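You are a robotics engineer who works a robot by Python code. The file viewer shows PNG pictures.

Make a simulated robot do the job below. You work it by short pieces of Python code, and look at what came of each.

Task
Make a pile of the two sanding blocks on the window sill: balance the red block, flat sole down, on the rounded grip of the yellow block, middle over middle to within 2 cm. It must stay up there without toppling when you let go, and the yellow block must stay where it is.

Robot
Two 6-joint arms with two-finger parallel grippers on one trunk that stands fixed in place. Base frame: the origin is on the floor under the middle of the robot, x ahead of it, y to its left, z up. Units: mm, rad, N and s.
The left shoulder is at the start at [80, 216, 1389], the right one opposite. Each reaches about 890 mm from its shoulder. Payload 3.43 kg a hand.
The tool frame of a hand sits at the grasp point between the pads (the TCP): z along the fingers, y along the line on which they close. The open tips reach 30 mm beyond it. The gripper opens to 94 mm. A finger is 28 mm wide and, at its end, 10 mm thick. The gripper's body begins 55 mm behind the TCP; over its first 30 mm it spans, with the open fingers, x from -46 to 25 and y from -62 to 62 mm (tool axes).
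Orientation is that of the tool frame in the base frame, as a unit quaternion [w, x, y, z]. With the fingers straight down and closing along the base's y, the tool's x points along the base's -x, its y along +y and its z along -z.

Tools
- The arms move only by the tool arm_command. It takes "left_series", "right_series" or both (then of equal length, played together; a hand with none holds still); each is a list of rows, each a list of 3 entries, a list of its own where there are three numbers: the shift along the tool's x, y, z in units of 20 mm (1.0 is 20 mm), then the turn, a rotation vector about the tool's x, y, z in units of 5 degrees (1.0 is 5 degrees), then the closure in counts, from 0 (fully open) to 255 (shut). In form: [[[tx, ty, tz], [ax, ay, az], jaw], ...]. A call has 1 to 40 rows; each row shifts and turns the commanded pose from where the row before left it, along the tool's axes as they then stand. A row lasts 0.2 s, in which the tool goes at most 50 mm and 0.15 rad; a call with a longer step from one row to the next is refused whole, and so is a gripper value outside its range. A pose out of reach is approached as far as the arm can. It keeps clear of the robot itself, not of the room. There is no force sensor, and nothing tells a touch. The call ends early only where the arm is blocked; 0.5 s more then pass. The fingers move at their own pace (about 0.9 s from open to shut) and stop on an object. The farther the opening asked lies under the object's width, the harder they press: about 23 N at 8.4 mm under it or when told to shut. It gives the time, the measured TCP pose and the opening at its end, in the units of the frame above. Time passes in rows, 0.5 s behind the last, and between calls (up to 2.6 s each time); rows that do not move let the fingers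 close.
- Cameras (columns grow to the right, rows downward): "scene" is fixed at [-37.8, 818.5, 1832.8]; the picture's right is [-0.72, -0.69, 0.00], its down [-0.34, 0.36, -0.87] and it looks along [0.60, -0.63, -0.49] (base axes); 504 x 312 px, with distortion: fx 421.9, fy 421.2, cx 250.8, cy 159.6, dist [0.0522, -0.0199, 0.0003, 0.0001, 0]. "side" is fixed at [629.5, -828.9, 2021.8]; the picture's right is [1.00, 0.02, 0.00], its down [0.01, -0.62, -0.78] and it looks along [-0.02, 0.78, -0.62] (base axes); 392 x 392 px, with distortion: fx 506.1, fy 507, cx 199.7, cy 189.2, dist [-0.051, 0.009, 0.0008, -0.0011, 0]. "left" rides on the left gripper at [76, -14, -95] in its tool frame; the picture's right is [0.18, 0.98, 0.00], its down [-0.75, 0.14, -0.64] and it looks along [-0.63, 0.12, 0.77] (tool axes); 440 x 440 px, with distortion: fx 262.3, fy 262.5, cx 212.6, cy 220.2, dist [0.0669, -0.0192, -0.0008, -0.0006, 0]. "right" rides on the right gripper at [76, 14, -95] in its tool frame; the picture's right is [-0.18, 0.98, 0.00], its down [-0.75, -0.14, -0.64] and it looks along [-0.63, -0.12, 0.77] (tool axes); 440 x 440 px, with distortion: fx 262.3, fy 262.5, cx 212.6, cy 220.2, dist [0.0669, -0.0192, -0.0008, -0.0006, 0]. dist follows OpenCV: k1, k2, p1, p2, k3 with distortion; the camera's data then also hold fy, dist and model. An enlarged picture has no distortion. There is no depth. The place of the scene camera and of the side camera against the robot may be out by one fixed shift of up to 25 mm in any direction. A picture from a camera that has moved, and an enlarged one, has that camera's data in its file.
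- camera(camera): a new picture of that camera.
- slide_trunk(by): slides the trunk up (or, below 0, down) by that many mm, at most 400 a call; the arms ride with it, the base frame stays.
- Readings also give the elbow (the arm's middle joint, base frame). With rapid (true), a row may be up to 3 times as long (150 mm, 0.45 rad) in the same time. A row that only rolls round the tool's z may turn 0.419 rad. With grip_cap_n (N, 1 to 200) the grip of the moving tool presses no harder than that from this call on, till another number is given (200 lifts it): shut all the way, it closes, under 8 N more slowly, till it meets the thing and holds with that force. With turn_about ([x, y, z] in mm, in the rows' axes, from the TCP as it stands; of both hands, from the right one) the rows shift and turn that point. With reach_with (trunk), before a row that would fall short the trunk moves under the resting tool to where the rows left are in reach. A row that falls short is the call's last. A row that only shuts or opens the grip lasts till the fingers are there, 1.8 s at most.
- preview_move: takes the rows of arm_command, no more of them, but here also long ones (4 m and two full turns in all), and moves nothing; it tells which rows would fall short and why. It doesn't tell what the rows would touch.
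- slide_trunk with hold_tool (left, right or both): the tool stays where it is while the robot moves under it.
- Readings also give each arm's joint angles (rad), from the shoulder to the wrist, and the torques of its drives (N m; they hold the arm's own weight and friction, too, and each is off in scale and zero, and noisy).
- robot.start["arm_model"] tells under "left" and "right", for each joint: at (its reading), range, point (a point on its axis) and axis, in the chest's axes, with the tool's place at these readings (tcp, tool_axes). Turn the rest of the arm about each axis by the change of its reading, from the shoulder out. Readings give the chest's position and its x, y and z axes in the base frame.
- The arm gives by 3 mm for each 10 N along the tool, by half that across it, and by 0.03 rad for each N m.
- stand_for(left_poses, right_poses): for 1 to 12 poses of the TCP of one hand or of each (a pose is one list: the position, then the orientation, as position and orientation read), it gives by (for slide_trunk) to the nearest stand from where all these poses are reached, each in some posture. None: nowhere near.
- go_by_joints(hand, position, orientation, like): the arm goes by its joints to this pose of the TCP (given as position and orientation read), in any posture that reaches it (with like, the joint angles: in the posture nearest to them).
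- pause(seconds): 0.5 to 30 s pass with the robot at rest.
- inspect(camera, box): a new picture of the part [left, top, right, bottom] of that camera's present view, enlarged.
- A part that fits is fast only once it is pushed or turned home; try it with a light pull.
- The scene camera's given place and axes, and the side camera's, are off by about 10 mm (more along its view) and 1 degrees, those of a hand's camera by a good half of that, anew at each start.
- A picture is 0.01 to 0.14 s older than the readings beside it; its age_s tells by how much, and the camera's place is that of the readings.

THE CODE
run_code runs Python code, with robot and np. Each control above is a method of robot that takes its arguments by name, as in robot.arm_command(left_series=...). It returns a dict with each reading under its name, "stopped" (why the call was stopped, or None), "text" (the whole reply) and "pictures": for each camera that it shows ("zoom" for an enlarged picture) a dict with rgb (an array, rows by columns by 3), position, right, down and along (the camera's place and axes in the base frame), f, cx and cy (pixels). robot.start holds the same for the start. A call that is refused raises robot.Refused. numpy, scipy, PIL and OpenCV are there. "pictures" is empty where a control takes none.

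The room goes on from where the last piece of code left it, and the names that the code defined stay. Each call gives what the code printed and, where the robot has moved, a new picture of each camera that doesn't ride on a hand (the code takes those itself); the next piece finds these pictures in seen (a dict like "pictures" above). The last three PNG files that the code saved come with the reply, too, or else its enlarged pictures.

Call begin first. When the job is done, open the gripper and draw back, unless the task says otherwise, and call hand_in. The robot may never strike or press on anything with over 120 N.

Request:
begin()

```text
The code runs in /workdir/runs/start0.
clock: 0.0
left_position: [568.1, 215.5, 959.4]
left_orientation: [0.0, 0.0, 1.0, 0.0]
left_opening: 94.1
left_joint angles: [0.0, 0.419, 0.0, 1.56, 0.0, -1.979, 0.0]
left_joint torques: [0.6, 17.12, -0.29, 7.49, -0.05, -0.26, -0.27]
left_elbow: [259.8, 215.6, 1072.3]
right_position: [566.5, -215.1, 913.1]
right_orientation: [0.0, 0.0, 1.0, 0.0]
right_opening: 93.9
right_joint angles: [0.0, 0.387, 0.0, 1.461, 0.0, -1.848, 0.0]
right_joint torques: [-0.51, 15.48, -1.23, 6.81, -0.02, 0.22, -0.04]
right_elbow: [250.4, -214.5, 1068.4]
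trunk travel left (down, up): [-720.0, 120.0]
chest position: [0.8, -0.0, 1387.7]
chest axes: [[1.0, 0.0, -0.0003], [0.0, 1.0, 0.0], [0.0003, 0.0, 1.0]]
at 0 s; pictures: scene, side
```

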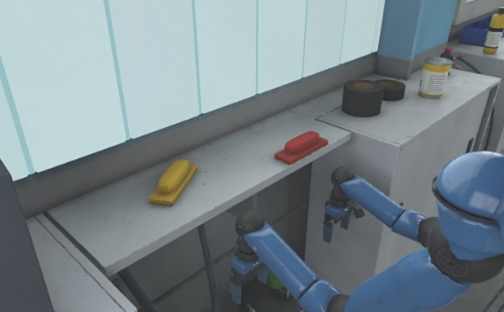

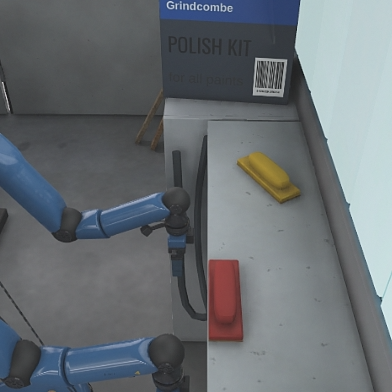

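```python
import json
print(robot.start.keys())
print(robot.start['arm_model'])
for k,v in robot.start['pictures'].items():
    print(k,{a:b for a,b in v.items() if a!='rgb'})
from PIL import Image
def save(p,name,scale=1):
    im=Image.fromarray(p['rgb'] if isinstance(p,dict) else p)
    if scale!=1: im=im.resize((int(im.width*scale),int(im.height*scale)),Image.LANCZOS)
    im.save(name)
z1=robot.inspect(camera='scene',box=[130,130,230,230]); 
z2=robot.inspect(camera='scene',box=[255,100,355,200]);
z3=robot.inspect(camera='side',box=[170,130,400-10,350]);
for i,z in enumerate([z1,z2,z3]):
    print(z['pictures'].keys(), {a:b for a,b in z['pictures']['zoom'].items() if a!='rgb'}, z['pictures']['zoom']['rgb'].shape)
    save(z['pictures']['zoom'],f'z{i}.png')
```

```text
dict_keys(['stopped', 'text', 'clock', 'left_position', 'left_orientation', 'left_opening', 'left_joint angles', 'left_joint torques', 'left_elbow', 'right_position', 'right_orientation', 'right_opening', 'right_joint angles', 'right_joint torques', 'right_elbow', 'trunk travel left (down, up)', 'chest position', 'chest axes', 'pictures', 'arm_model'])
{'left': {'at': [0.0, 0.41853, 0.0, 1.56015, 0.0, -1.97868, 0.0], 'range': [[-1.8675, 1.8675], [-1.15192, 2.16421], [0.0, 0.0], [0.03491, 2.56563], [-2.86234, 2.86234], [-2.00713, 2.00713], [-3.00197, 3.00197]], 'point': [[79.6, 215.6, 102.1], [79.6, 215.6, 0.2], [123.8, 215.6, -99.1], [260.8, 215.6, -315.8], [368.8, 215.6, -309.5], [567.0, 215.6, -223.8], [567.0, 215.6, -293.8]], 'axis': [[-0.0003, 0.0, 1.0], [0.0, -1.0, 0.0], [0.0, 0.0, 0.0], [0.0, -1.0, 0.0], [-0.9179, 0.0, -0.3969], [0.0, -1.0, 0.0], [-0.0002, 0.0, 1.0]], 'slides': [False, False, False, False, False, False, False], 'tcp': [567.0, 215.6, -428.8], 'tool_axes': [[-1.0, 0.0, -0.0002], [0.0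, 1.0, 0.0], [0.0002, 0.0, -1.0]]}, 'right': {'at': [0.0, 0.38799, 0.0, 1.46102, 0.0, -1.84918, 0.0], 'range': [[-1.8675, 1.8675], [-1.15192, 2.16421], [0.0, 0.0], [0.03491, 2.56563], [-2.86234, 2.86234], [-2.00713, 2.00713], [-3.00197, 3.00197]], 'point': [[79.6, -215.6, 102.1], [79.6, -215.6, 0.2], [120.8, -215.6, -100.4], [251.1, -215.6, -321.2], [359.0, -215.6, -328.8], [566.6, -215.7, -269.5], [566.6, -215.7, -339.5]], 'axis': [[0.0003, 0.0, -1.0], [0.0, -1.0, 0.0], [0.0, 0.0, 0.0], [0.0, -1.0, 0.0], [0.9614, 0.0, 0.275], [-0.0001, -1.0, 0.0], [0.0003, 0.0, -1.0]], 'slides': [False, False, False, False, False, False, False], 'tcp': [566.7, -215.7, -474.5], 'tool_axes': [[-1.0, 0.0001, -0.0003], [0.0001, 1.0, 0.0], [0.0003, 0.0, -1.0]]}}
scene {'position': array([ -37.8,  818.5, 1832.8]), 'right': array([-0.7204, -0.6935,  0.    ]), 'down': array([-0.342 ,  0.3552, -0.87  ]), 'along': array([ 0.6034, -0.6268, -0.4931]), 'f': 421.9, 'cx': 250.8, 'cy': 159.6, 'fy': 421.2, 'dist': array([ 0.0522, -0.0199,  0.0003,  0.0001,  0.    ]), 'model': 'radial', 'age_s': 0.094}
right {'position': array([ 491.6, -202.2, 1008.3]), 'right': array([ 0.1826,  0.9832, -0.0013]), 'down': array([ 0.7534, -0.1391,  0.6427]), 'along': array([ 0.6317, -0.1184, -0.7661]), 'f': 262.3, 'cx': 212.6, 'cy': 220.2, 'fy': 262.5, 'dist': array([ 0.0669, -0.0192, -0.0008, -0.0006,  0.    ]), 'model': 'radial', 'age_s': 0.035}
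left {'position': array([ 491.7,  201.4, 1053.2]), 'right': array([-1.841e-01,  9.829e-01,  7.000e-04]), 'down': array([0.7534, 0.1407, 0.6424]), 'along': array([ 0.6313,  0.1188, -0.7664]), 'f': 262.3, 'cx': 212.6, 'cy': 220.2, 'fy': 262.5, 'dist': array([ 0.0669, -0.0192, -0.0008, -0.0006,  0.    ]), 'model': 'radial', 'age_s': 0.044}
side {'position': array([ 629.5, -828.9, 2021.8]), 'right': array([0.9997, 0.0237, 0.    ]), 'down': array([ 0.0148, -0.622 , -0.7829]), 'along': array([-0.0186,  0.7827, -0.6221]), 'f': 506.1, 'cx': 199.7, 'cy': 189.2, 'fy': 507.0, 'dist': array([-0.051 ,  0.009 ,  0.0008, -0.0011,  0.    ]), 'model': 'radial', 'age_s': 0.093}
dict_keys(['zoom']) {'position': array([ -37.8,  818.5, 1832.8]), 'right': array([-0.7204, -0.6935,  0.    ]), 'down': array([-0.342 ,  0.3552, -0.87  ]), 'along': array([ 0.6034, -0.6268, -0.4931]), 'f': 1318.1, 'cx': 472.2, 'cy': 92.6, 'age_s': 0.094} (313, 504, 3)
dict_keys(['zoom']) {'position': array([ -37.8,  818.5, 1832.8]), 'right': array([-0.7204, -0.6935,  0.    ]), 'down': array([-0.342 ,  0.3552, -0.87  ]), 'along': array([ 0.6034, -0.6268, -0.4931]), 'f': 1318.1, 'cx': 83.2, 'cy': 186.3, 'age_s': 0.094} (313, 504, 3)
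dict_keys(['zoom']) {'position': array([ 629.5, -828.9, 2021.8]), 'right': array([0.9997, 0.0237, 0.    ]), 'down': array([ 0.0148, -0.622 , -0.7829]), 'along': array([-0.0186,  0.7827, -0.6221]), 'f': 891.2, 'cx': 52.3, 'cy': 105.5, 'age_s': 0.093} (392, 392, 3)
at 0 s; pictures: z0.png, z1.png, z2.png
```

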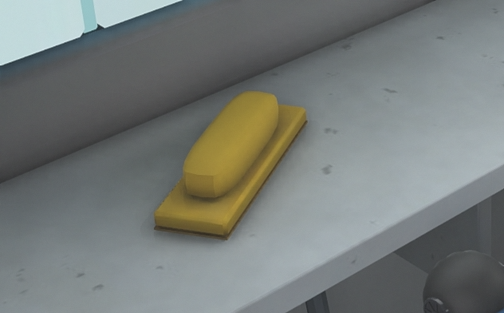

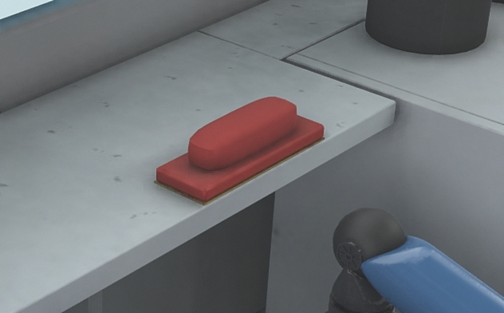

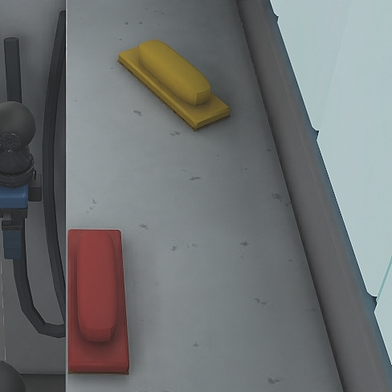

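```python
import cv2
from scipy.spatial.transform import Rotation as Rot
def ray(p,u,v):
    if 'dist' in p and p.get('dist') is not None:
        K=np.array([[p['f'],0,p['cx']],[0,p.get('fy',p['f']),p['cy']],[0,0,1]])
        x,y=cv2.undistortPoints(np.array([[[u,v]]],float),K,np.array(p['dist'],float))[0,0]
    else:
        x=(u-p['cx'])/p['f'];y=(v-p['cy'])/p.get('fy',p['f'])
    d=x*np.array(p['right'])+y*np.array(p['down'])+np.array(p['along'])
    return np.array(p['position'],float),d/np.linalg.norm(d)
def tri(*obs):
    A=np.zeros((3,3));b=np.zeros(3);rs=[]
    for p,u,v in obs:
        o,d=ray(p,u,v);M=np.eye(3)-np.outer(d,d);A+=M;b+=M@o;rs.append((o,M))
    X=np.linalg.solve(A,b)
    return X,[round(float(np.linalg.norm(M@(X-o))),1) for o,M in rs]
def onz(p,u,v,z):
    o,d=ray(p,u,v);return o+d*(z-o[2])/d[2]
def proj(p,X):
    X=np.atleast_2d(X)-np.array(p['position'])
    c=np.stack([X@p['right'],X@p['down'],X@p['along']],1)
    K=np.array([[p['f'],0,p['cx']],[0,p.get('fy',p['f']),p['cy']],[0,0,1]])
    dist=np.array(p['dist'],float) if p.get('dist') is not None else np.zeros(5)
    return cv2.projectPoints(c,np.zeros(3),np.zeros(3),K,dist)[0][:,0]
np.set_printoptions(precision=2,suppress=True)
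Z1,Z2,Z3=[z['pictures']['zoom'] for z in (z1,z2,z3)]
# yellow
print(tri((Z1,227,237),(Z3,118,61)))
print(tri((Z1,307,123),(Z3,196,129)))
# red
print(tri((Z2,205,203),(Z3,68,235)))
print(tri((Z2,325,139),(Z3,68,373)))
print(tri((Z2,154,182),(Z3,122,236)))
for k in ['left','right']:
    save(robot.start['pictures'][k],k+'.png',1.5)
```

```text
(array([ 709.26,  325.35, 1200.  ]), [4.0, 4.0])
(array([ 812.77,  159.36, 1196.71]), [0.3, 0.3])
(array([ 632.74,  -49.19, 1195.33]), [2.3, 2.3])
(array([ 633.98, -249.1 , 1189.66]), [1.3, 1.3])
(array([ 699.36,  -48.84, 1193.49]), [0.5, 0.5])
at 0 s; pictures: left.png, right.png
```

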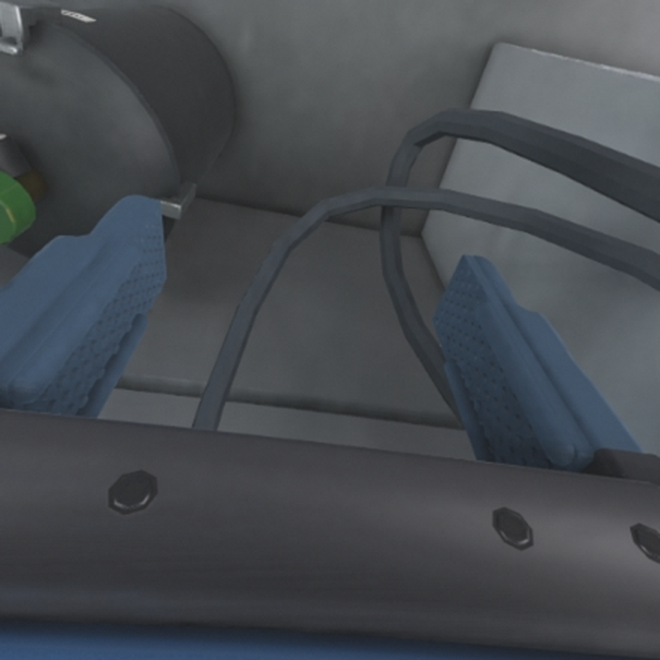

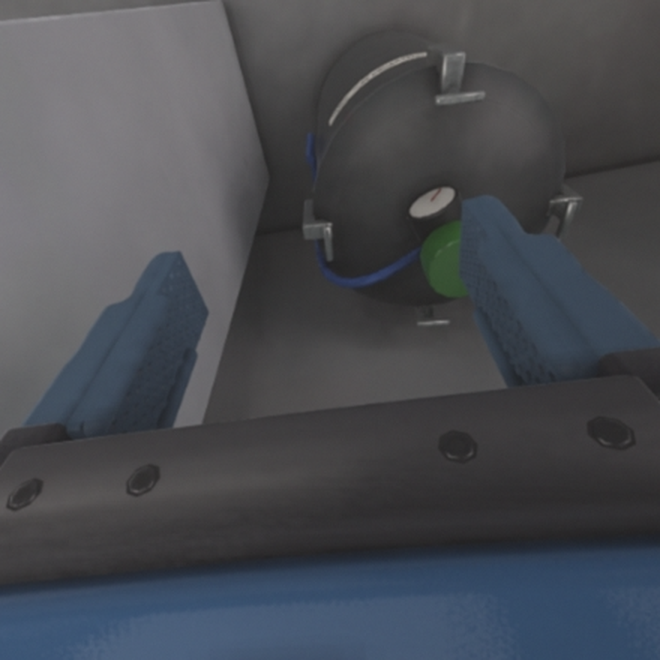

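```python
S=robot.start['pictures']['scene'];D=robot.start['pictures']['side']
for n,p,u,v in [('sill front left',D,208,121),('sill back left',D,298,121),('sill back',D,368,391),('sill front',D,208,391),('cab',D,165,118),('cab2',D,165,98),('sc sill fl',S,107,268),('sc sill bl',S,47,212),('sc sill fr',S,351,133),('sc cab r',S,400,145)]:
    print(n,onz(p,u,v,1193))
last=robot.start
def q2R(q): return Rot.from_quat([q[1],q[2],q[3],q[0]]).as_matrix()
def R2q(R):
    q=Rot.from_matrix(R).as_quat();return [float(q[3]),float(q[0]),float(q[1]),float(q[2])]
def pose(h,r=None):
    r=r or last
    return np.array(r[h+'_position'],float),q2R(r[h+'_orientation'])
def rows_between(p0,R0,p1,R1,jaw,mm=30,rad=0.1,n=None):
    rv=Rot.from_matrix(R0.T@R1).as_rotvec()
    if n is None: n=max(1,int(np.ceil(max(np.linalg.norm(p1-p0)/mm,np.linalg.norm(rv)/rad))))
    rows=[];R=R0.copy();dR=Rot.from_rotvec(rv/n).as_matrix()
    for i in range(n):
        t=R.T@((p1-p0)/n)/20
        rows.append([t.tolist(),(np.degrees(rv/n)/5).tolist(),int(jaw)]);R=R@dR
    return rows
def path(h,wps,jaw,mm=30,rad=0.1,start=None):
    p,R=start or pose(h);rows=[]
    for p1,R1 in wps:
        p1=np.array(p1,float);rows+=rows_between(p,R,p1,R1,jaw,mm,rad);p,R=p1,R1
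    return rows
def Rz(a): return Rot.from_euler('z',a,degrees=True).as_matrix()
def Ry(a): return Rot.from_euler('y',a,degrees=True).as_matrix()
def Rx(a): return Rot.from_euler('x',a,degrees=True).as_matrix()
R0=q2R([0,0,1,0])
def ori(yaw,lean,roll=0):
    # fingers lean by 'lean' deg from straight down toward heading 'yaw'
    return Rz(yaw)@Ry(-lean)@R0@Rz(roll)
def show(r,hs=('left',)):
    print('t',r['clock'],'stopped',r['stopped'])
    for h in hs:
        print(h,np.array(r[h+'_position']),np.round(r[h+'_orientation'],4).tolist(),'open',r[h+'_opening'],'\n q',r[h+'_joint angles'],'\n tq',r[h+'_joint torques'],'elbow',r[h+'_elbow'])
    print('chest',r['chest position'])
print(ori(0,45))
rows=path('left',[([500,216,980],ori(0,35)),([500,216,1200],ori(0,60)),([520,216,1380],ori(0,65))],0)
print(len(rows))
print(robot.preview_move(left_series=rows)['text'])
```

```text
sill front left [ 622.83  561.71 1193.  ]
sill back left [ 909.28  569.56 1193.  ]
sill back [ 916.43 -351.78 1193.  ]
sill front [ 633.07 -356.23 1193.  ]
cab [ 484.96  577.08 1193.  ]
cab2 [ 474.57  710.28 1193.  ]
sc sill fl [ 641.89  548.37 1193.  ]
sc sill bl [ 927.61  549.87 1193.  ]
sc sill fr [ 625.45 -368.77 1193.  ]
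sc cab r [ 462.36 -401.1  1193.  ]
[[-0.71  0.    0.71]
 [ 0.    1.    0.  ]
 [-0.71  0.   -0.71]]
22
left hand would fall short: row 15, 16, 17, 18, 19 (row 15: joint 3 at its end (1 is at the shoulder); short by 27.0 mm and 0.052 rad; no clear posture reaches the last pose from here; it does with the tool turned by [-0.227, 0.0, -0.471] rad about the base axes; with reach_with the robot looks for a place from which the rows are in reach)
at 0 s; pictures: scene, side
```

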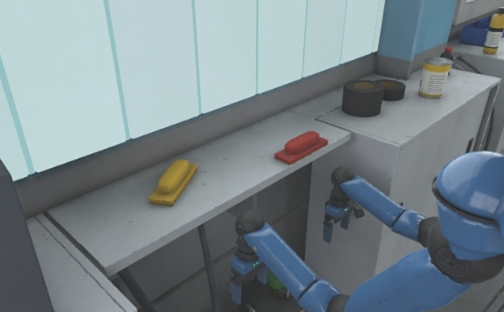

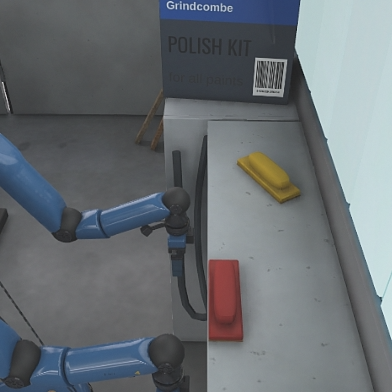

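```python
from scipy.optimize import least_squares
AM=robot.start['arm_model']
def fk(h,q,cz=1387.7,pts=False):
    m=AM[h];R=np.eye(3);t=np.zeros(3);P=[]
    for i in range(7):
        a=np.array(m['axis'][i]);pt=np.array(m['point'][i]);P.append(R@pt+t+[0.8,0,cz])
        if np.linalg.norm(a)<.5: continue
        Ri=Rot.from_rotvec(a/np.linalg.norm(a)*(q[i]-m['at'][i])).as_matrix()
        t=t+R@(pt-Ri@pt);R=R@Ri
    p=R@np.array(m['tcp'])+t+[0.8,0,cz];Rt=R@np.array(m['tool_axes']).T
    return (p,Rt,np.array(P)) if pts else (p,Rt)
idx=[0,1,3,4,5,6]
def ik(h,p,R,q0,cz=1387.7):
    rg=np.array(AM[h]['range'])[idx]
    def f(x):
        q=np.zeros(7);q[idx]=x;pp,RR=fk(h,q,cz)
        return np.r_[pp-p,200*Rot.from_matrix(RR.T@R).as_rotvec()]
    s=least_squares(f,np.clip(np.array(q0)[idx],rg[:,0]+1e-4,rg[:,1]-1e-4),bounds=(rg[:,0],rg[:,1]))
    q=np.zeros(7);q[idx]=s.x;return q,round(float(np.linalg.norm(s.fun)),1)
q0=AM['left']['at']
for cz in [1388,1450,1505]:
    print('cz',cz)
    for n,p,R in [('red',[666,-149,1235],ori(-90,20)),('red',[666,-149,1235],ori(-90,30)),('red up',[666,-149,1350],ori(-90,30)),('yel',[790,260,1295],ori(-58,30)),('yel',[790,260,1295],ori(-58,40)),('yelx',[790,260,1295],ori(32,20)),('yelx',[790,260,1295],ori(32,30)),('t1',[540,216,1100],ori(0,35)),('t2',[560,216,1250],ori(0,45)),('t3',[580,216,1350],ori(0,45))]:
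        q,e=ik('left',np.array(p),R,q0,cz);print(n,p,q,e)
```

```text
cz 1388
red [666, -149, 1235] [-0.47  1.26  0.    0.79  0.33 -1.87 -0.98] 0.0
red [666, -149, 1235] [-0.42  1.18  0.    0.92  0.49 -1.84 -0.95] 0.0
red up [666, -149, 1350] [-0.42  1.42  0.    0.79  0.51 -1.93 -0.9 ] 0.0
yel [790, 260, 1295] [ 0.2   1.43  0.    0.57  0.5  -1.77 -1.05] 0.0
yel [790, 260, 1295] [ 0.24  1.33  0.    0.73  0.67 -1.75 -1.02] 0.0
yelx [790, 260, 1295] [ 0.01  1.36  0.    0.77 -0.19 -1.83  0.47] 0.0
yelx [790, 260, 1295] [-0.02  1.22  0.    1.03 -0.28 -1.8   0.45] 0.0
t1 [540, 216, 1100] [ 0.    0.22  0.    2.25  0.   -1.86 -0.  ] 0.0
t2 [560, 216, 1250] [ 0.    0.49  0.    2.36  0.   -2.01 -0.  ] 13.9
t3 [580, 216, 1350] [ 0.    0.71  0.    2.29  0.   -2.01 -0.  ] 47.7
cz 1450
red [666, -149, 1235] [-0.47  1.17  0.    0.79  0.32 -1.79 -1.01] 0.0
red [666, -149, 1235] [-0.42  1.08  0.    0.92  0.48 -1.75 -1.  ] 0.0
red up [666, -149, 1350] [-0.42  1.28  0.    0.89  0.5  -1.89 -0.92] 0.0
yel [790, 260, 1295] [ 0.2   1.3   0.    0.64  0.49 -1.73 -1.08] 0.0
yel [790, 260, 1295] [ 0.24  1.22  0.    0.77  0.66 -1.69 -1.07] 0.0
yelx [790, 260, 1295] [ 0.01  1.24  0.    0.84 -0.18 -1.77  0.48] 0.0
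yelx [790, 260, 1295] [-0.02  1.11  0.    1.07 -0.28 -1.72  0.47] 0.0
t1 [540, 216, 1100] [ 0.    0.1   0.    2.16  0.   -1.65 -0.  ] 0.0
t2 [560, 216, 1250] [ 0.    0.36  0.    2.33  0.   -1.91 -0.  ] 0.0
t3 [580, 216, 1350] [ 0.    0.6   0.    2.29  0.   -2.01 -0.  ] 23.6
cz 1505
red [666, -149, 1235] [-0.47  1.1   0.    0.75  0.31 -1.68 -1.04] 0.0
red [666, -149, 1235] [-0.42  1.02  0.    0.87  0.48 -1.65 -1.05] 0.0
red up [666, -149, 1350] [-0.42  1.17  0.    0.92  0.49 -1.83 -0.96] 0.0
yel [790, 260, 1295] [ 0.2   1.22  0.    0.64  0.49 -1.65 -1.12] 0.0
yel [790, 260, 1295] [ 0.24  1.14  0.    0.74  0.66 -1.62 -1.13] 0.0
yelx [790, 260, 1295] [ 0.01  1.15  0.    0.85 -0.18 -1.69  0.5 ] 0.0
yelx [790, 260, 1295] [-0.02  1.02  0.    1.07 -0.28 -1.63  0.49] 0.0
t1 [540, 216, 1100] [ 0.    0.03  0.    2.06  0.   -1.47 -0.  ] 0.0
t2 [560, 216, 1250] [ 0.    0.23  0.    2.28  0.   -1.73 -0.  ] 0.0
t3 [580, 216, 1350] [ 0.    0.52  0.    2.28  0.   -2.01 -0.  ] 0.4
at 0 s; pictures: none, as the robot has not moved
```

```python
def do(h,wps,jaw,mm=30,rad=0.1,pv=True,**kw):
    global last
    rows=path(h,wps,jaw,mm,rad)
    for i in range(0,len(rows),40):
        rr=rows[i:i+40]
        if pv:
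            t=robot.preview_move(**{h+'_series':rr})['text']
            if 'would fall short' in t: print('PREVIEW:',t);return None
        last=robot.arm_command(**{h+'_series':rr},**kw)
        if last['stopped']: print('STOPPED',last['stopped']);break
    show(last,(h,));return last
print(robot.preview_move(right_series=path('right',[([500,-216,913],ori(0,20))],0))['text'])
do('right',[([500,-216,913],ori(0,20))],0)
do('left',[([515,216,960],ori(0,30))],0)
last=robot.slide_trunk(by=115);show(last,('left','right'))
do('left',[([535,216,1230],ori(0,45)),([570,216,1340],ori(0,52))],0)
c=robot.camera(camera='left')['pictures']['left'];save(c,'l.png',1.5)
```

```text
every row is in reach
t 1.3 stopped None
right [ 499.5 -216.8  915.1] [0.174, 0.0, 0.985, -0.001] open 93.9 
 q [0.002, 0.012, 0.0, 1.93, -0.002, -1.595, -0.002] 
 tq [-0.35, 9.97, -1.09, 6.58, 0.08, 0.58, -0.03] elbow [120.4, -218.4, 1026.1]
chest [-0.3, 0.4, 1389.1]
t 3.0 stopped None
left [514.7 216.1 959.4] [0.257, 0.0, 0.966, 0.0] open 94.1 
 q [0.003, -0.009, 0.0, 2.054, 0.002, -1.525, -0.003] 
 tq [-0.2, 10.68, 0.15, 7.24, 0.02, 0.24, -0.17] elbow [111.7, 218.4, 1029.0]
chest [-0.6, 1.0, 1387.9]
t 4.9 stopped None
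left [ 514.8  215.9 1074.6] [0.257, 0.0, 0.966, 0.0] open 94.1 
 q [0.003, -0.01, 0.0, 2.054, 0.002, -1.524, -0.003] 
 tq [0.11, 9.98, -0.12, 8.09, -0.02, 0.2, -0.18] elbow [112.1, 218.8, 1139.6]
right [ 499.6 -216.9 1028.3] [0.172, 0.0, 0.985, 0.0] open 93.9 
 q [0.002, 0.012, 0.0, 1.929, -0.002, -1.595, -0.002] 
 tq [-0.5, 9.83, -1.29, 7.31, -0.02, 0.56, -0.03] elbow [121.5, -214.9, 1140.0]
chest [-0.3, 1.0, 1503.4]
t 7.6 stopped None
left [ 568.6  216.8 1339.2] [0.438, -0.001, 0.899, 0.0] open 94.1 
 q [0.003, 0.401, 0.0, 2.365, 0.005, -1.857, 0.0] 
 tq [-0.29, 13.35, -0.15, 4.68, -0.06, 0.68, -0.26] elbow [255.7, 217.3, 1184.5]
chest [-0.2, 1.1, 1503.4]
at 8 s; pictures: scene, side, l.png
```

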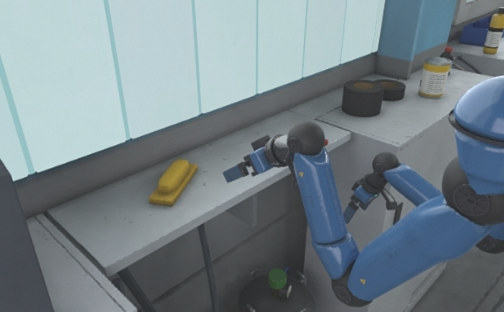

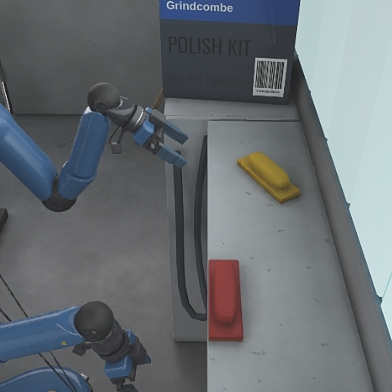

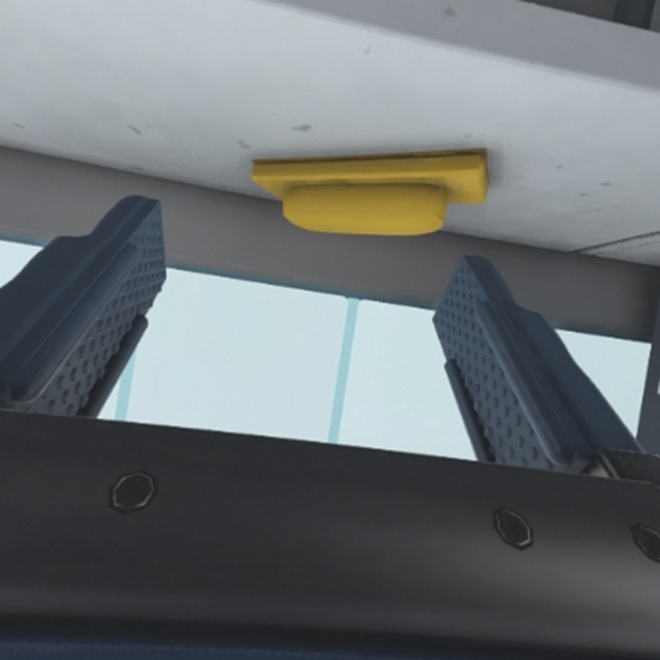

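```python
views={}
def snap(name,box=None,cam='left',scale=2,flip=False):
    if box is None: p=robot.camera(camera=cam)['pictures'][cam]
    else: p=robot.inspect(camera=cam,box=[int(b) for b in box])['pictures']['zoom']
    p=dict(p);p['tcp']=pose('left');views[name]=p
    save(p,name+'.png',scale);return p
views['A0']=dict(c,tcp=pose('left'))
p=snap('A',[160,40,340,220]);print({a:b for a,b in p.items() if a!='rgb'},p['rgb'].shape)
cur=pose('left')
q=np.array(last['left_joint angles'])
for P,R in [([620,330,1350],ori(-20,50)),([700,390,1340],ori(-58,48)),([710,385,1310],ori(-58,48))]:
    q,e=ik('left',np.array(P),R,q,1503);print(q,e);print(fk('left',q,1503,True)[2][[3,5]])
```

```text
{'position': array([ 445.3,  202. , 1338.8]), 'right': array([-0.11,  0.98, -0.15]), 'down': array([-0.04,  0.14,  0.99]), 'along': array([0.99, 0.12, 0.02]), 'f': 647.8, 'cx': 129.4, 'cy': 436.2, 'age_s': 0.017, 'tcp': (array([ 568.6,  216.8, 1339.2]), array([[-0.62, -0.  ,  0.79],
       [-0.  ,  1.  ,  0.  ],
       [-0.79, -0.  , -0.62]]))} (440, 440, 3)
[ 0.41  0.6   0.    2.02  0.58 -1.85 -0.36] 0.0
[[ 296.95  308.41 1225.39]
 [ 472.46  383.71 1481.8 ]]
[ 0.51  1.02  0.    1.1   0.9  -1.89 -1.12] 0.0
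[[ 365.97  376.44 1344.25]
 [ 619.29  519.18 1477.2 ]]
[ 0.5   1.    0.    1.04  0.88 -1.83 -1.18] 0.0
[[ 365.44  370.63 1337.66]
 [ 629.29  514.18 1447.2 ]]
at 8 s; pictures: A.png
```

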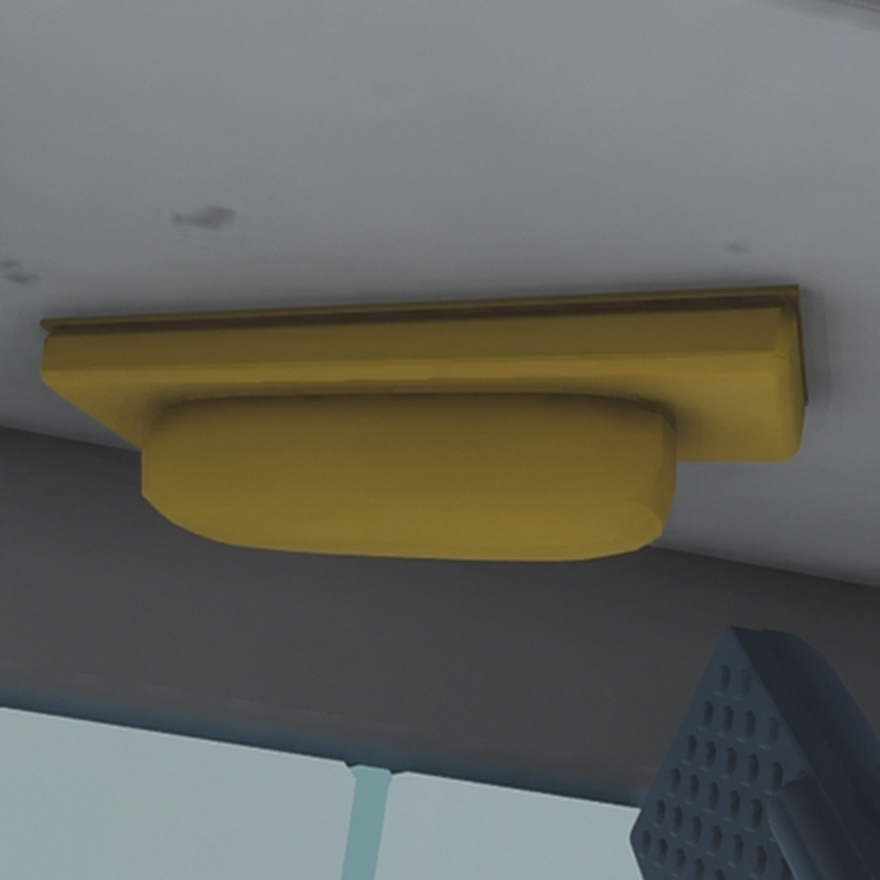

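```python
do('left',[([620,330,1350],ori(-20,50)),([700,390,1340],ori(-58,48))],0)
p=snap('B0',scale=1.5)
uv=proj(p,np.array([790,260,1225]))[0];print(uv)
p=snap('B',[uv[0]-70,uv[1]-70,uv[0]+70,uv[1]+70])
```

```text
t 10.5 stopped None
left [ 700.3  389.2 1341. ] [0.357, 0.444, 0.797, -0.197] open 94.1 
 q [0.511, 1.019, 0.0, 1.096, 0.904, -1.895, -1.124] 
 tq [-0.75, 23.62, -0.02, 7.89, 0.56, 0.11, -0.23] elbow [368.4, 377.5, 1344.0]
chest [-0.1, 1.1, 1503.4]
[217.78 115.3 ]
at 10 s; pictures: scene, side, B0.png, B.png
```

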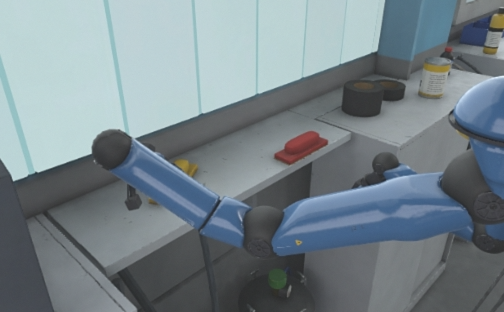

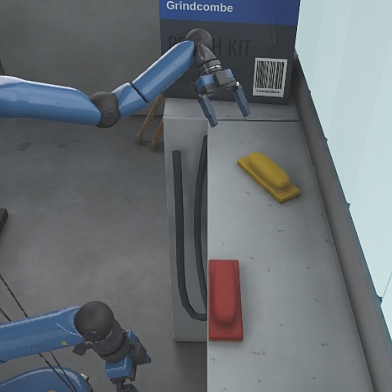

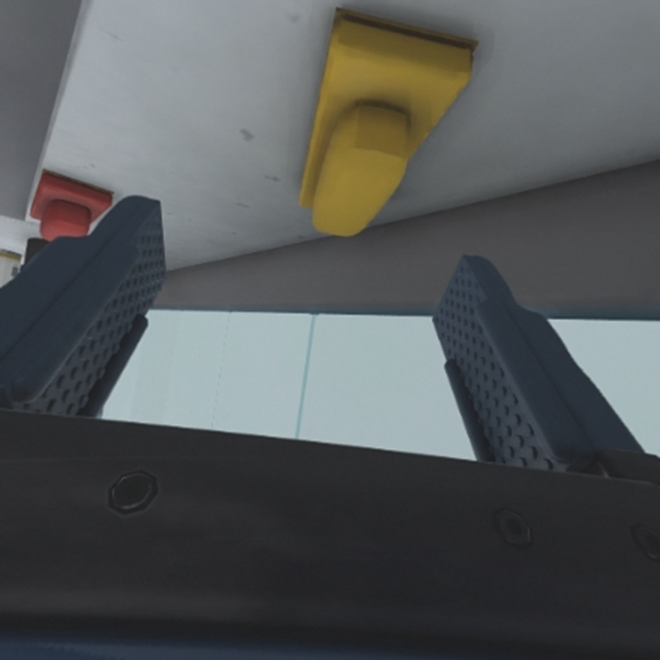

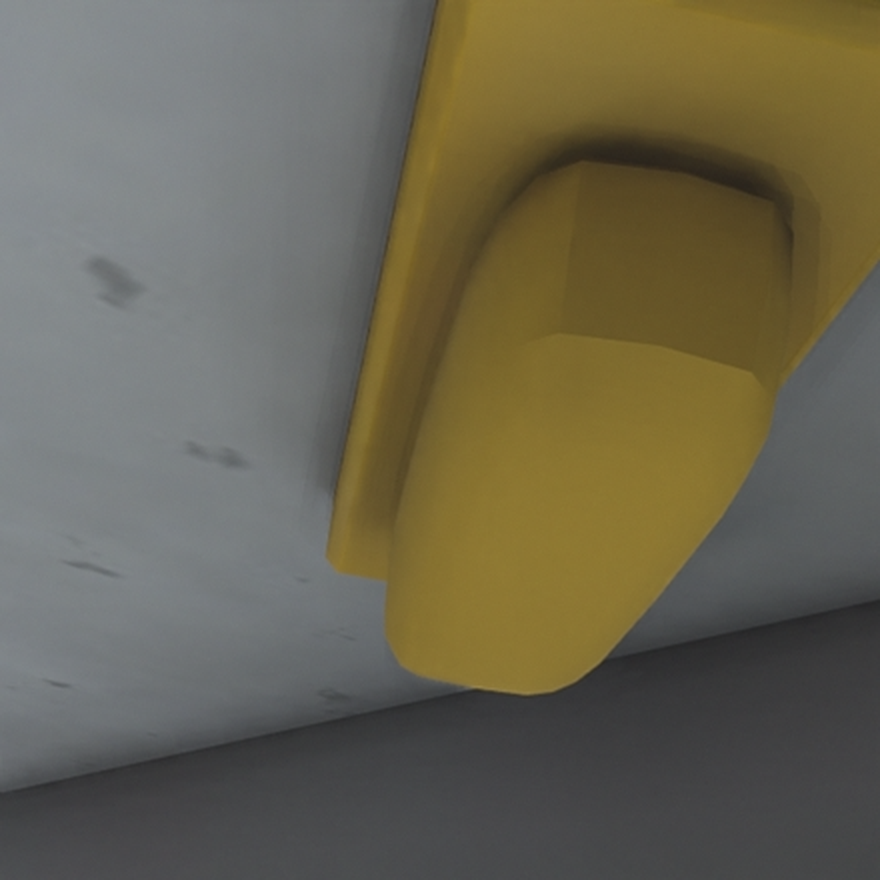

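```python
p=snap('B2',[175,0,345,170])
def h2(u,v,s=2): return (u+.5)/s-.5,(v+.5)/s-.5
print(tri((views['A'],*h2(798,286)),(views['B0'],*h2(336,8,1.5))))
print(tri((views['A'],*h2(807,402)),(views['B0'],*h2(479,41,1.5))))
```

```text
(array([ 726.22,  336.66, 1196.39]), [1.0, 1.0])
(array([ 784.85,  372.63, 1196.55]), [1.5, 1.5])
at 10 s; pictures: B2.png
```

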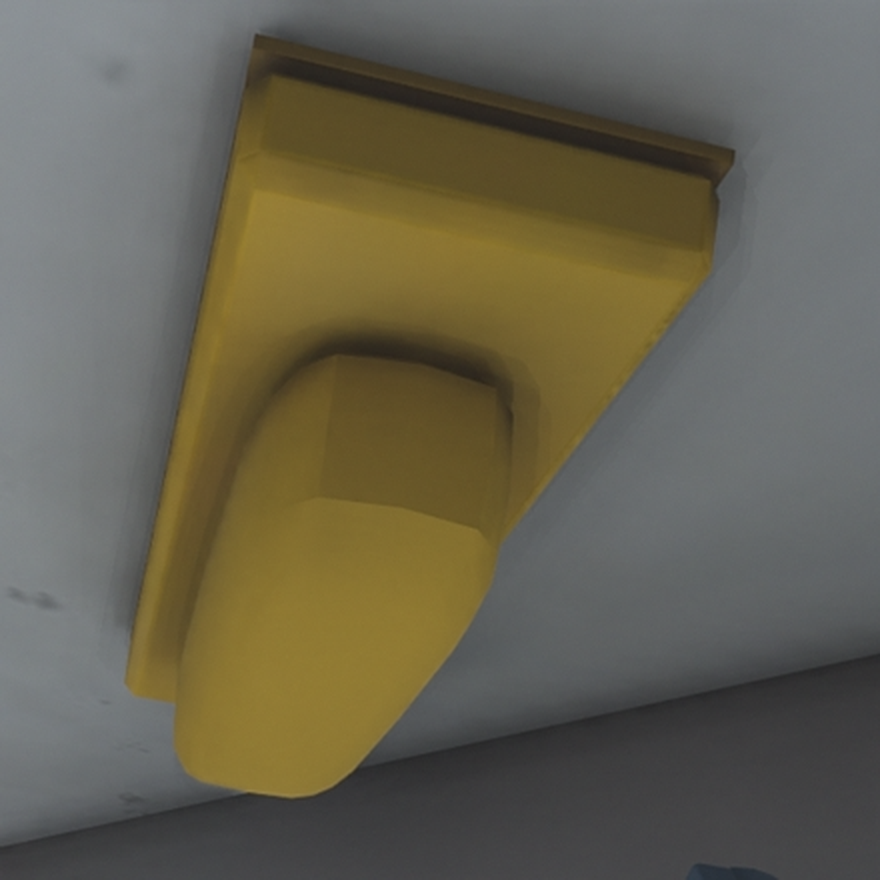

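```python
do('left',[([733,415,1330],ori(-58.5,50)),([733,415,1268],ori(-58.5,50))],0)
p=snap('C0',scale=1.5)
uv=proj(p,np.array([807.7,269.3,1225]))[0];print(uv,p['position'])
p=snap('C',[uv[0]-60,uv[1]-75,uv[0]+60,uv[1]+45])
p=snap('C2',[uv[0]-37,uv[1]-30,uv[0]+37,uv[1]+44])
```

```text
t 12.1 stopped None
left [ 734.3  417.6 1267. ] [0.368, 0.443, 0.791, -0.207] open 94.1 
 q [0.531, 1.138, 0.0, 0.597, 0.876, -1.662, -1.433] 
 tq [0.36, 25.39, -0.29, 7.96, 0.71, -0.34, -0.23] elbow [374.9, 388.4, 1388.9]
chest [-0.1, 1.2, 1503.4]
[186.07 177.5 ] [ 659.6  513.7 1270.2]
at 12 s; pictures: scene, side, C0.png, C.png, C2.png
```

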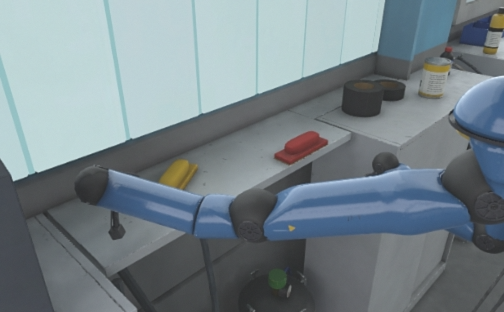

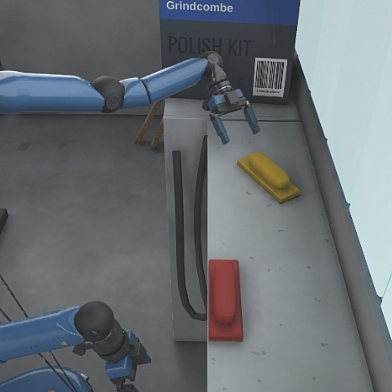

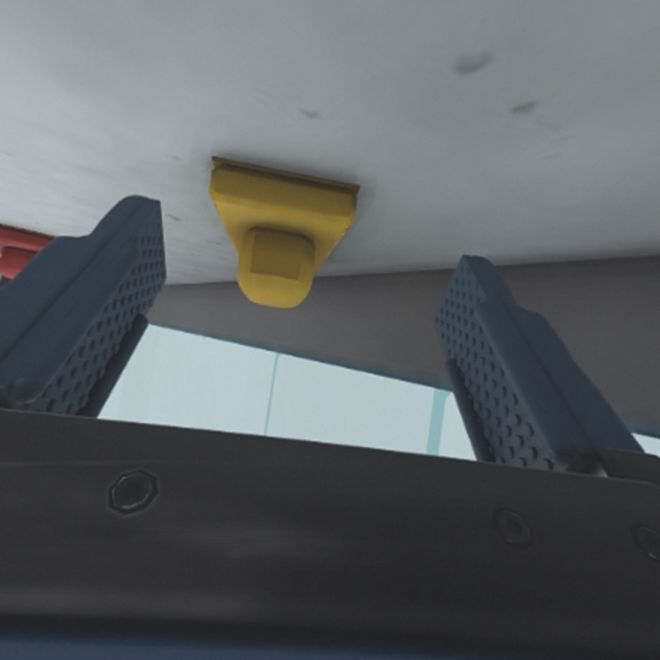

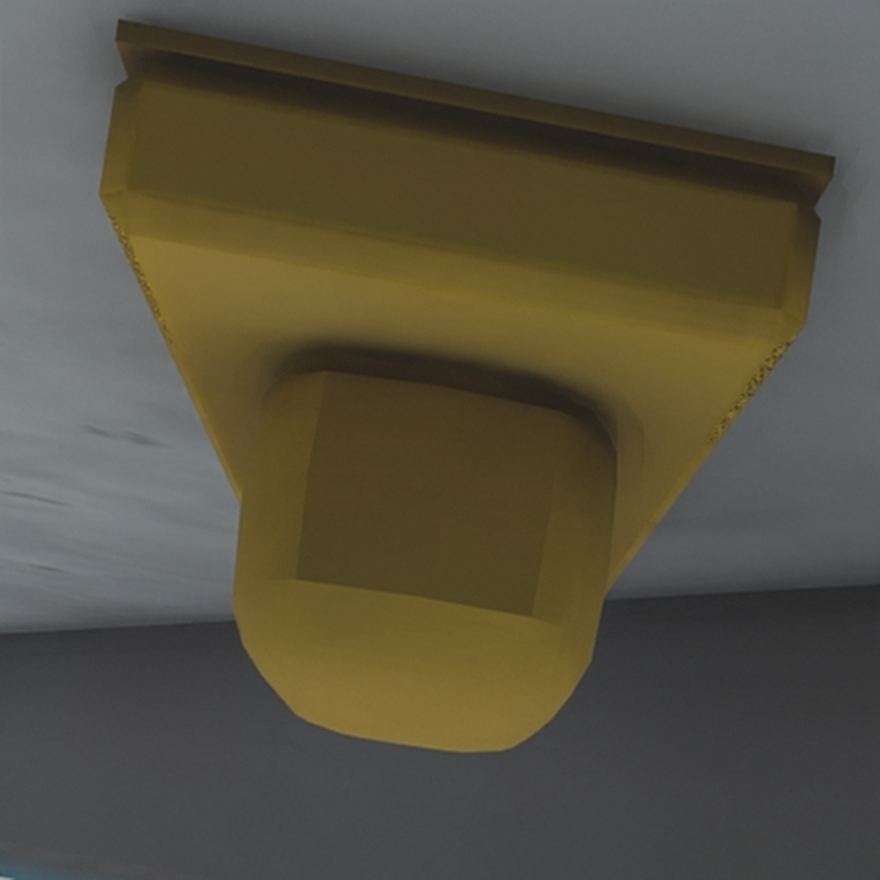

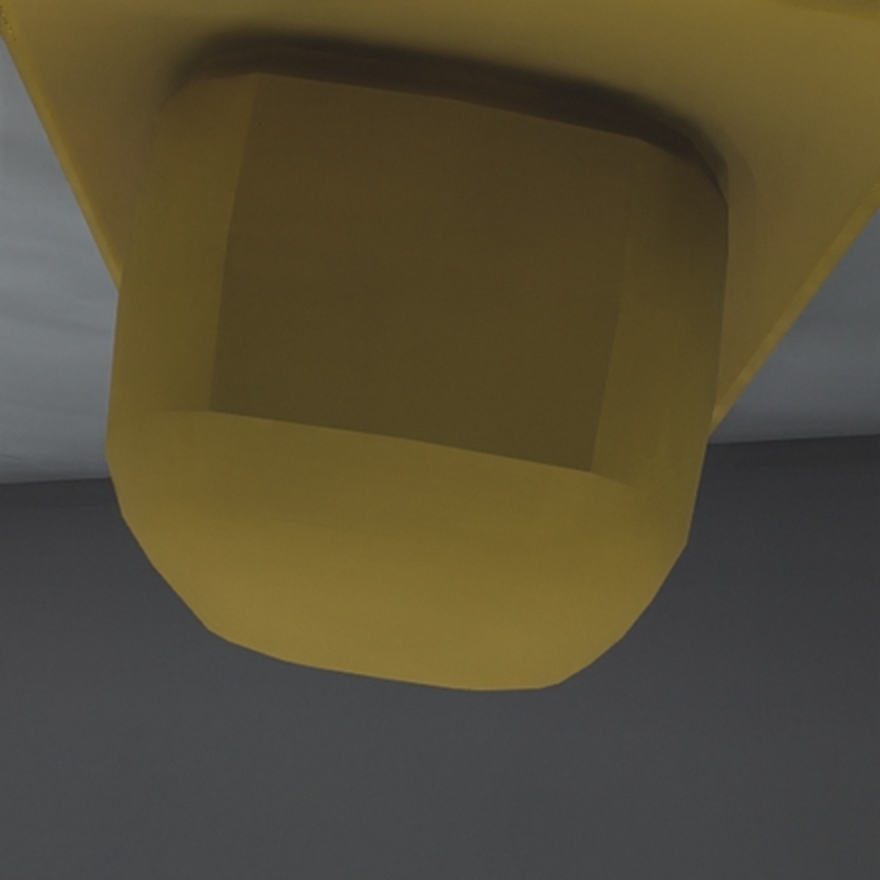

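```python
W=[([725,400,1350],ori(-55,50)),([730,320,1390],ori(-40,42)),([730,320,1390],ori(-40,42,-90)),([730,320,1390],ori(-40,42,-179.9)),([780,280,1370],ori(-40,32,-179.9))]
q=np.array(last['left_joint angles'])
for P,R in W:
    q,e=ik('left',np.array(P),R,q,1503);print(q,e)
do('left',W,0,rad=0.13)
p=snap('D0',scale=2)
```

```text
[ 0.51  1.09  0.    0.96  0.9  -1.8  -1.14] 0.0
[ 0.34  1.01  0.    1.34  0.65 -1.86 -0.69] 0.0
[ 0.34  1.01  0.    1.34  0.65 -1.86  0.88] 0.0
[ 0.34  1.01  0.    1.34  0.65 -1.86  2.45] 0.0
[ 0.21  1.17  0.    1.    0.44 -1.78  2.41] 0.0
t 19.6 stopped None
left [ 779.1  277.8 1370.9] [0.093, 0.903, -0.331, 0.26] open 94.1 
 q [0.211, 1.166, 0.0, 1.012, 0.44, -1.785, 2.412] 
 tq [-0.3, 24.98, -0.07, 7.28, 0.4, 0.15, -0.25] elbow [422.0, 288.9, 1396.0]
chest [-0.6, 1.4, 1503.4]
at 20 s; pictures: scene, side, D0.png
```

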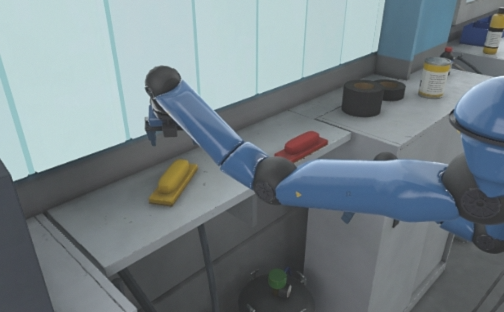

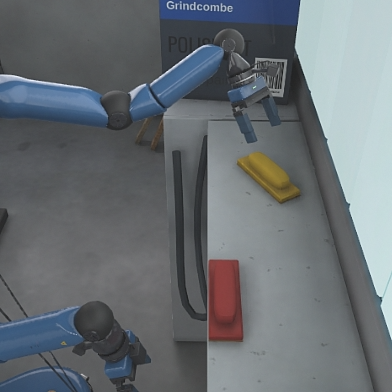

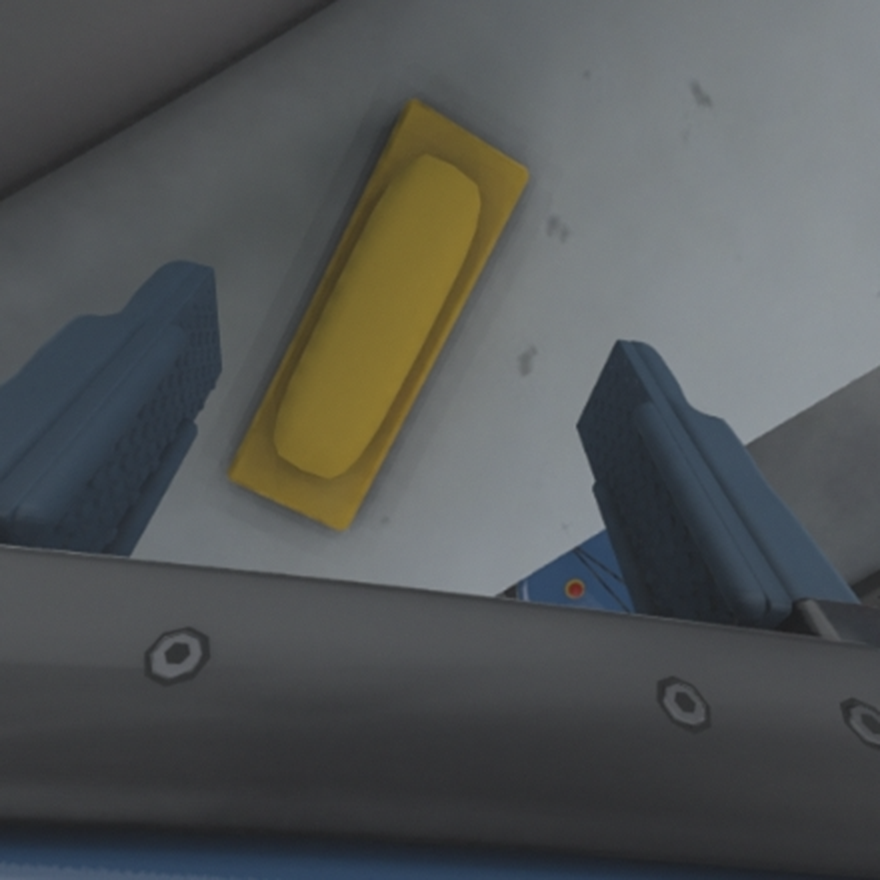

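```python
YC=np.array([807.7,269.3,1215])
def snapat(name,X,half=120,scale=2):
    p=snap(name+'_f',scale=scale);uv=proj(p,X)[0]
    u=np.clip(uv[0],half,440-half);v=np.clip(uv[1],half,440-half)
    return snap(name,[u-half,v-half,u+half,v+half],scale=scale)
snapat('D',YC)
do('left',[([775,285,1335],ori(-42,30,-179.9))],0);snapat('E',YC,140)
do('left',[([780,275,1370],ori(-20,28,-140)),([785,270,1370],ori(0,25,-90))],0,rad=.13);snapat('F',YC,140)
do('left',[([770,270,1350],ori(0,22,0))],0,rad=.13);snapat('G',YC,140)
im=np.vstack([np.hstack([views[k]['rgb'] for k in ['D','E']]),np.hstack([views[k]['rgb'] for k in ['F','G']])]);save(im,'m.png',1.5)
```

```text
t 20.8 stopped None
left [ 774.6  284.3 1334.3] [0.095, 0.901, -0.346, 0.244] open 94.1 
 q [0.22, 1.121, 0.0, 0.998, 0.433, -1.775, 2.353] 
 tq [-0.99, 26.37, -0.1, 7.15, 0.36, 0.06, -0.23] elbow [414.7, 290.1, 1380.4]
chest [-0.2, 0.7, 1503.4]
t 23.1 stopped None
left [ 785.6  270.1 1372.2] [0.154, -0.689, 0.692, -0.147] open 94.1 
 q [0.084, 1.166, 0.0, 1.059, 0.026, -1.796, 1.496] 
 tq [0.06, 25.67, -0.34, 7.19, -0.1, 0.21, -0.14] elbow [425.3, 246.4, 1391.3]
chest [-0.2, 0.9, 1503.4]
t 26.2 stopped None
left [ 769.8  269.6 1350. ] [0.191, -0.001, 0.982, -0.004] open 94.1 
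 q [0.091, 1.11, 0.0, 1.121, 0.042, -1.845, -0.066] 
 tq [-0.07, 24.29, -0.08, 6.71, 0.02, 0.16, -0.16] elbow [419.5, 244.8, 1377.5]
chest [-0.2, 0.9, 1503.4]
at 26 s; pictures: scene, side, G_f.png, G.png, m.png
```

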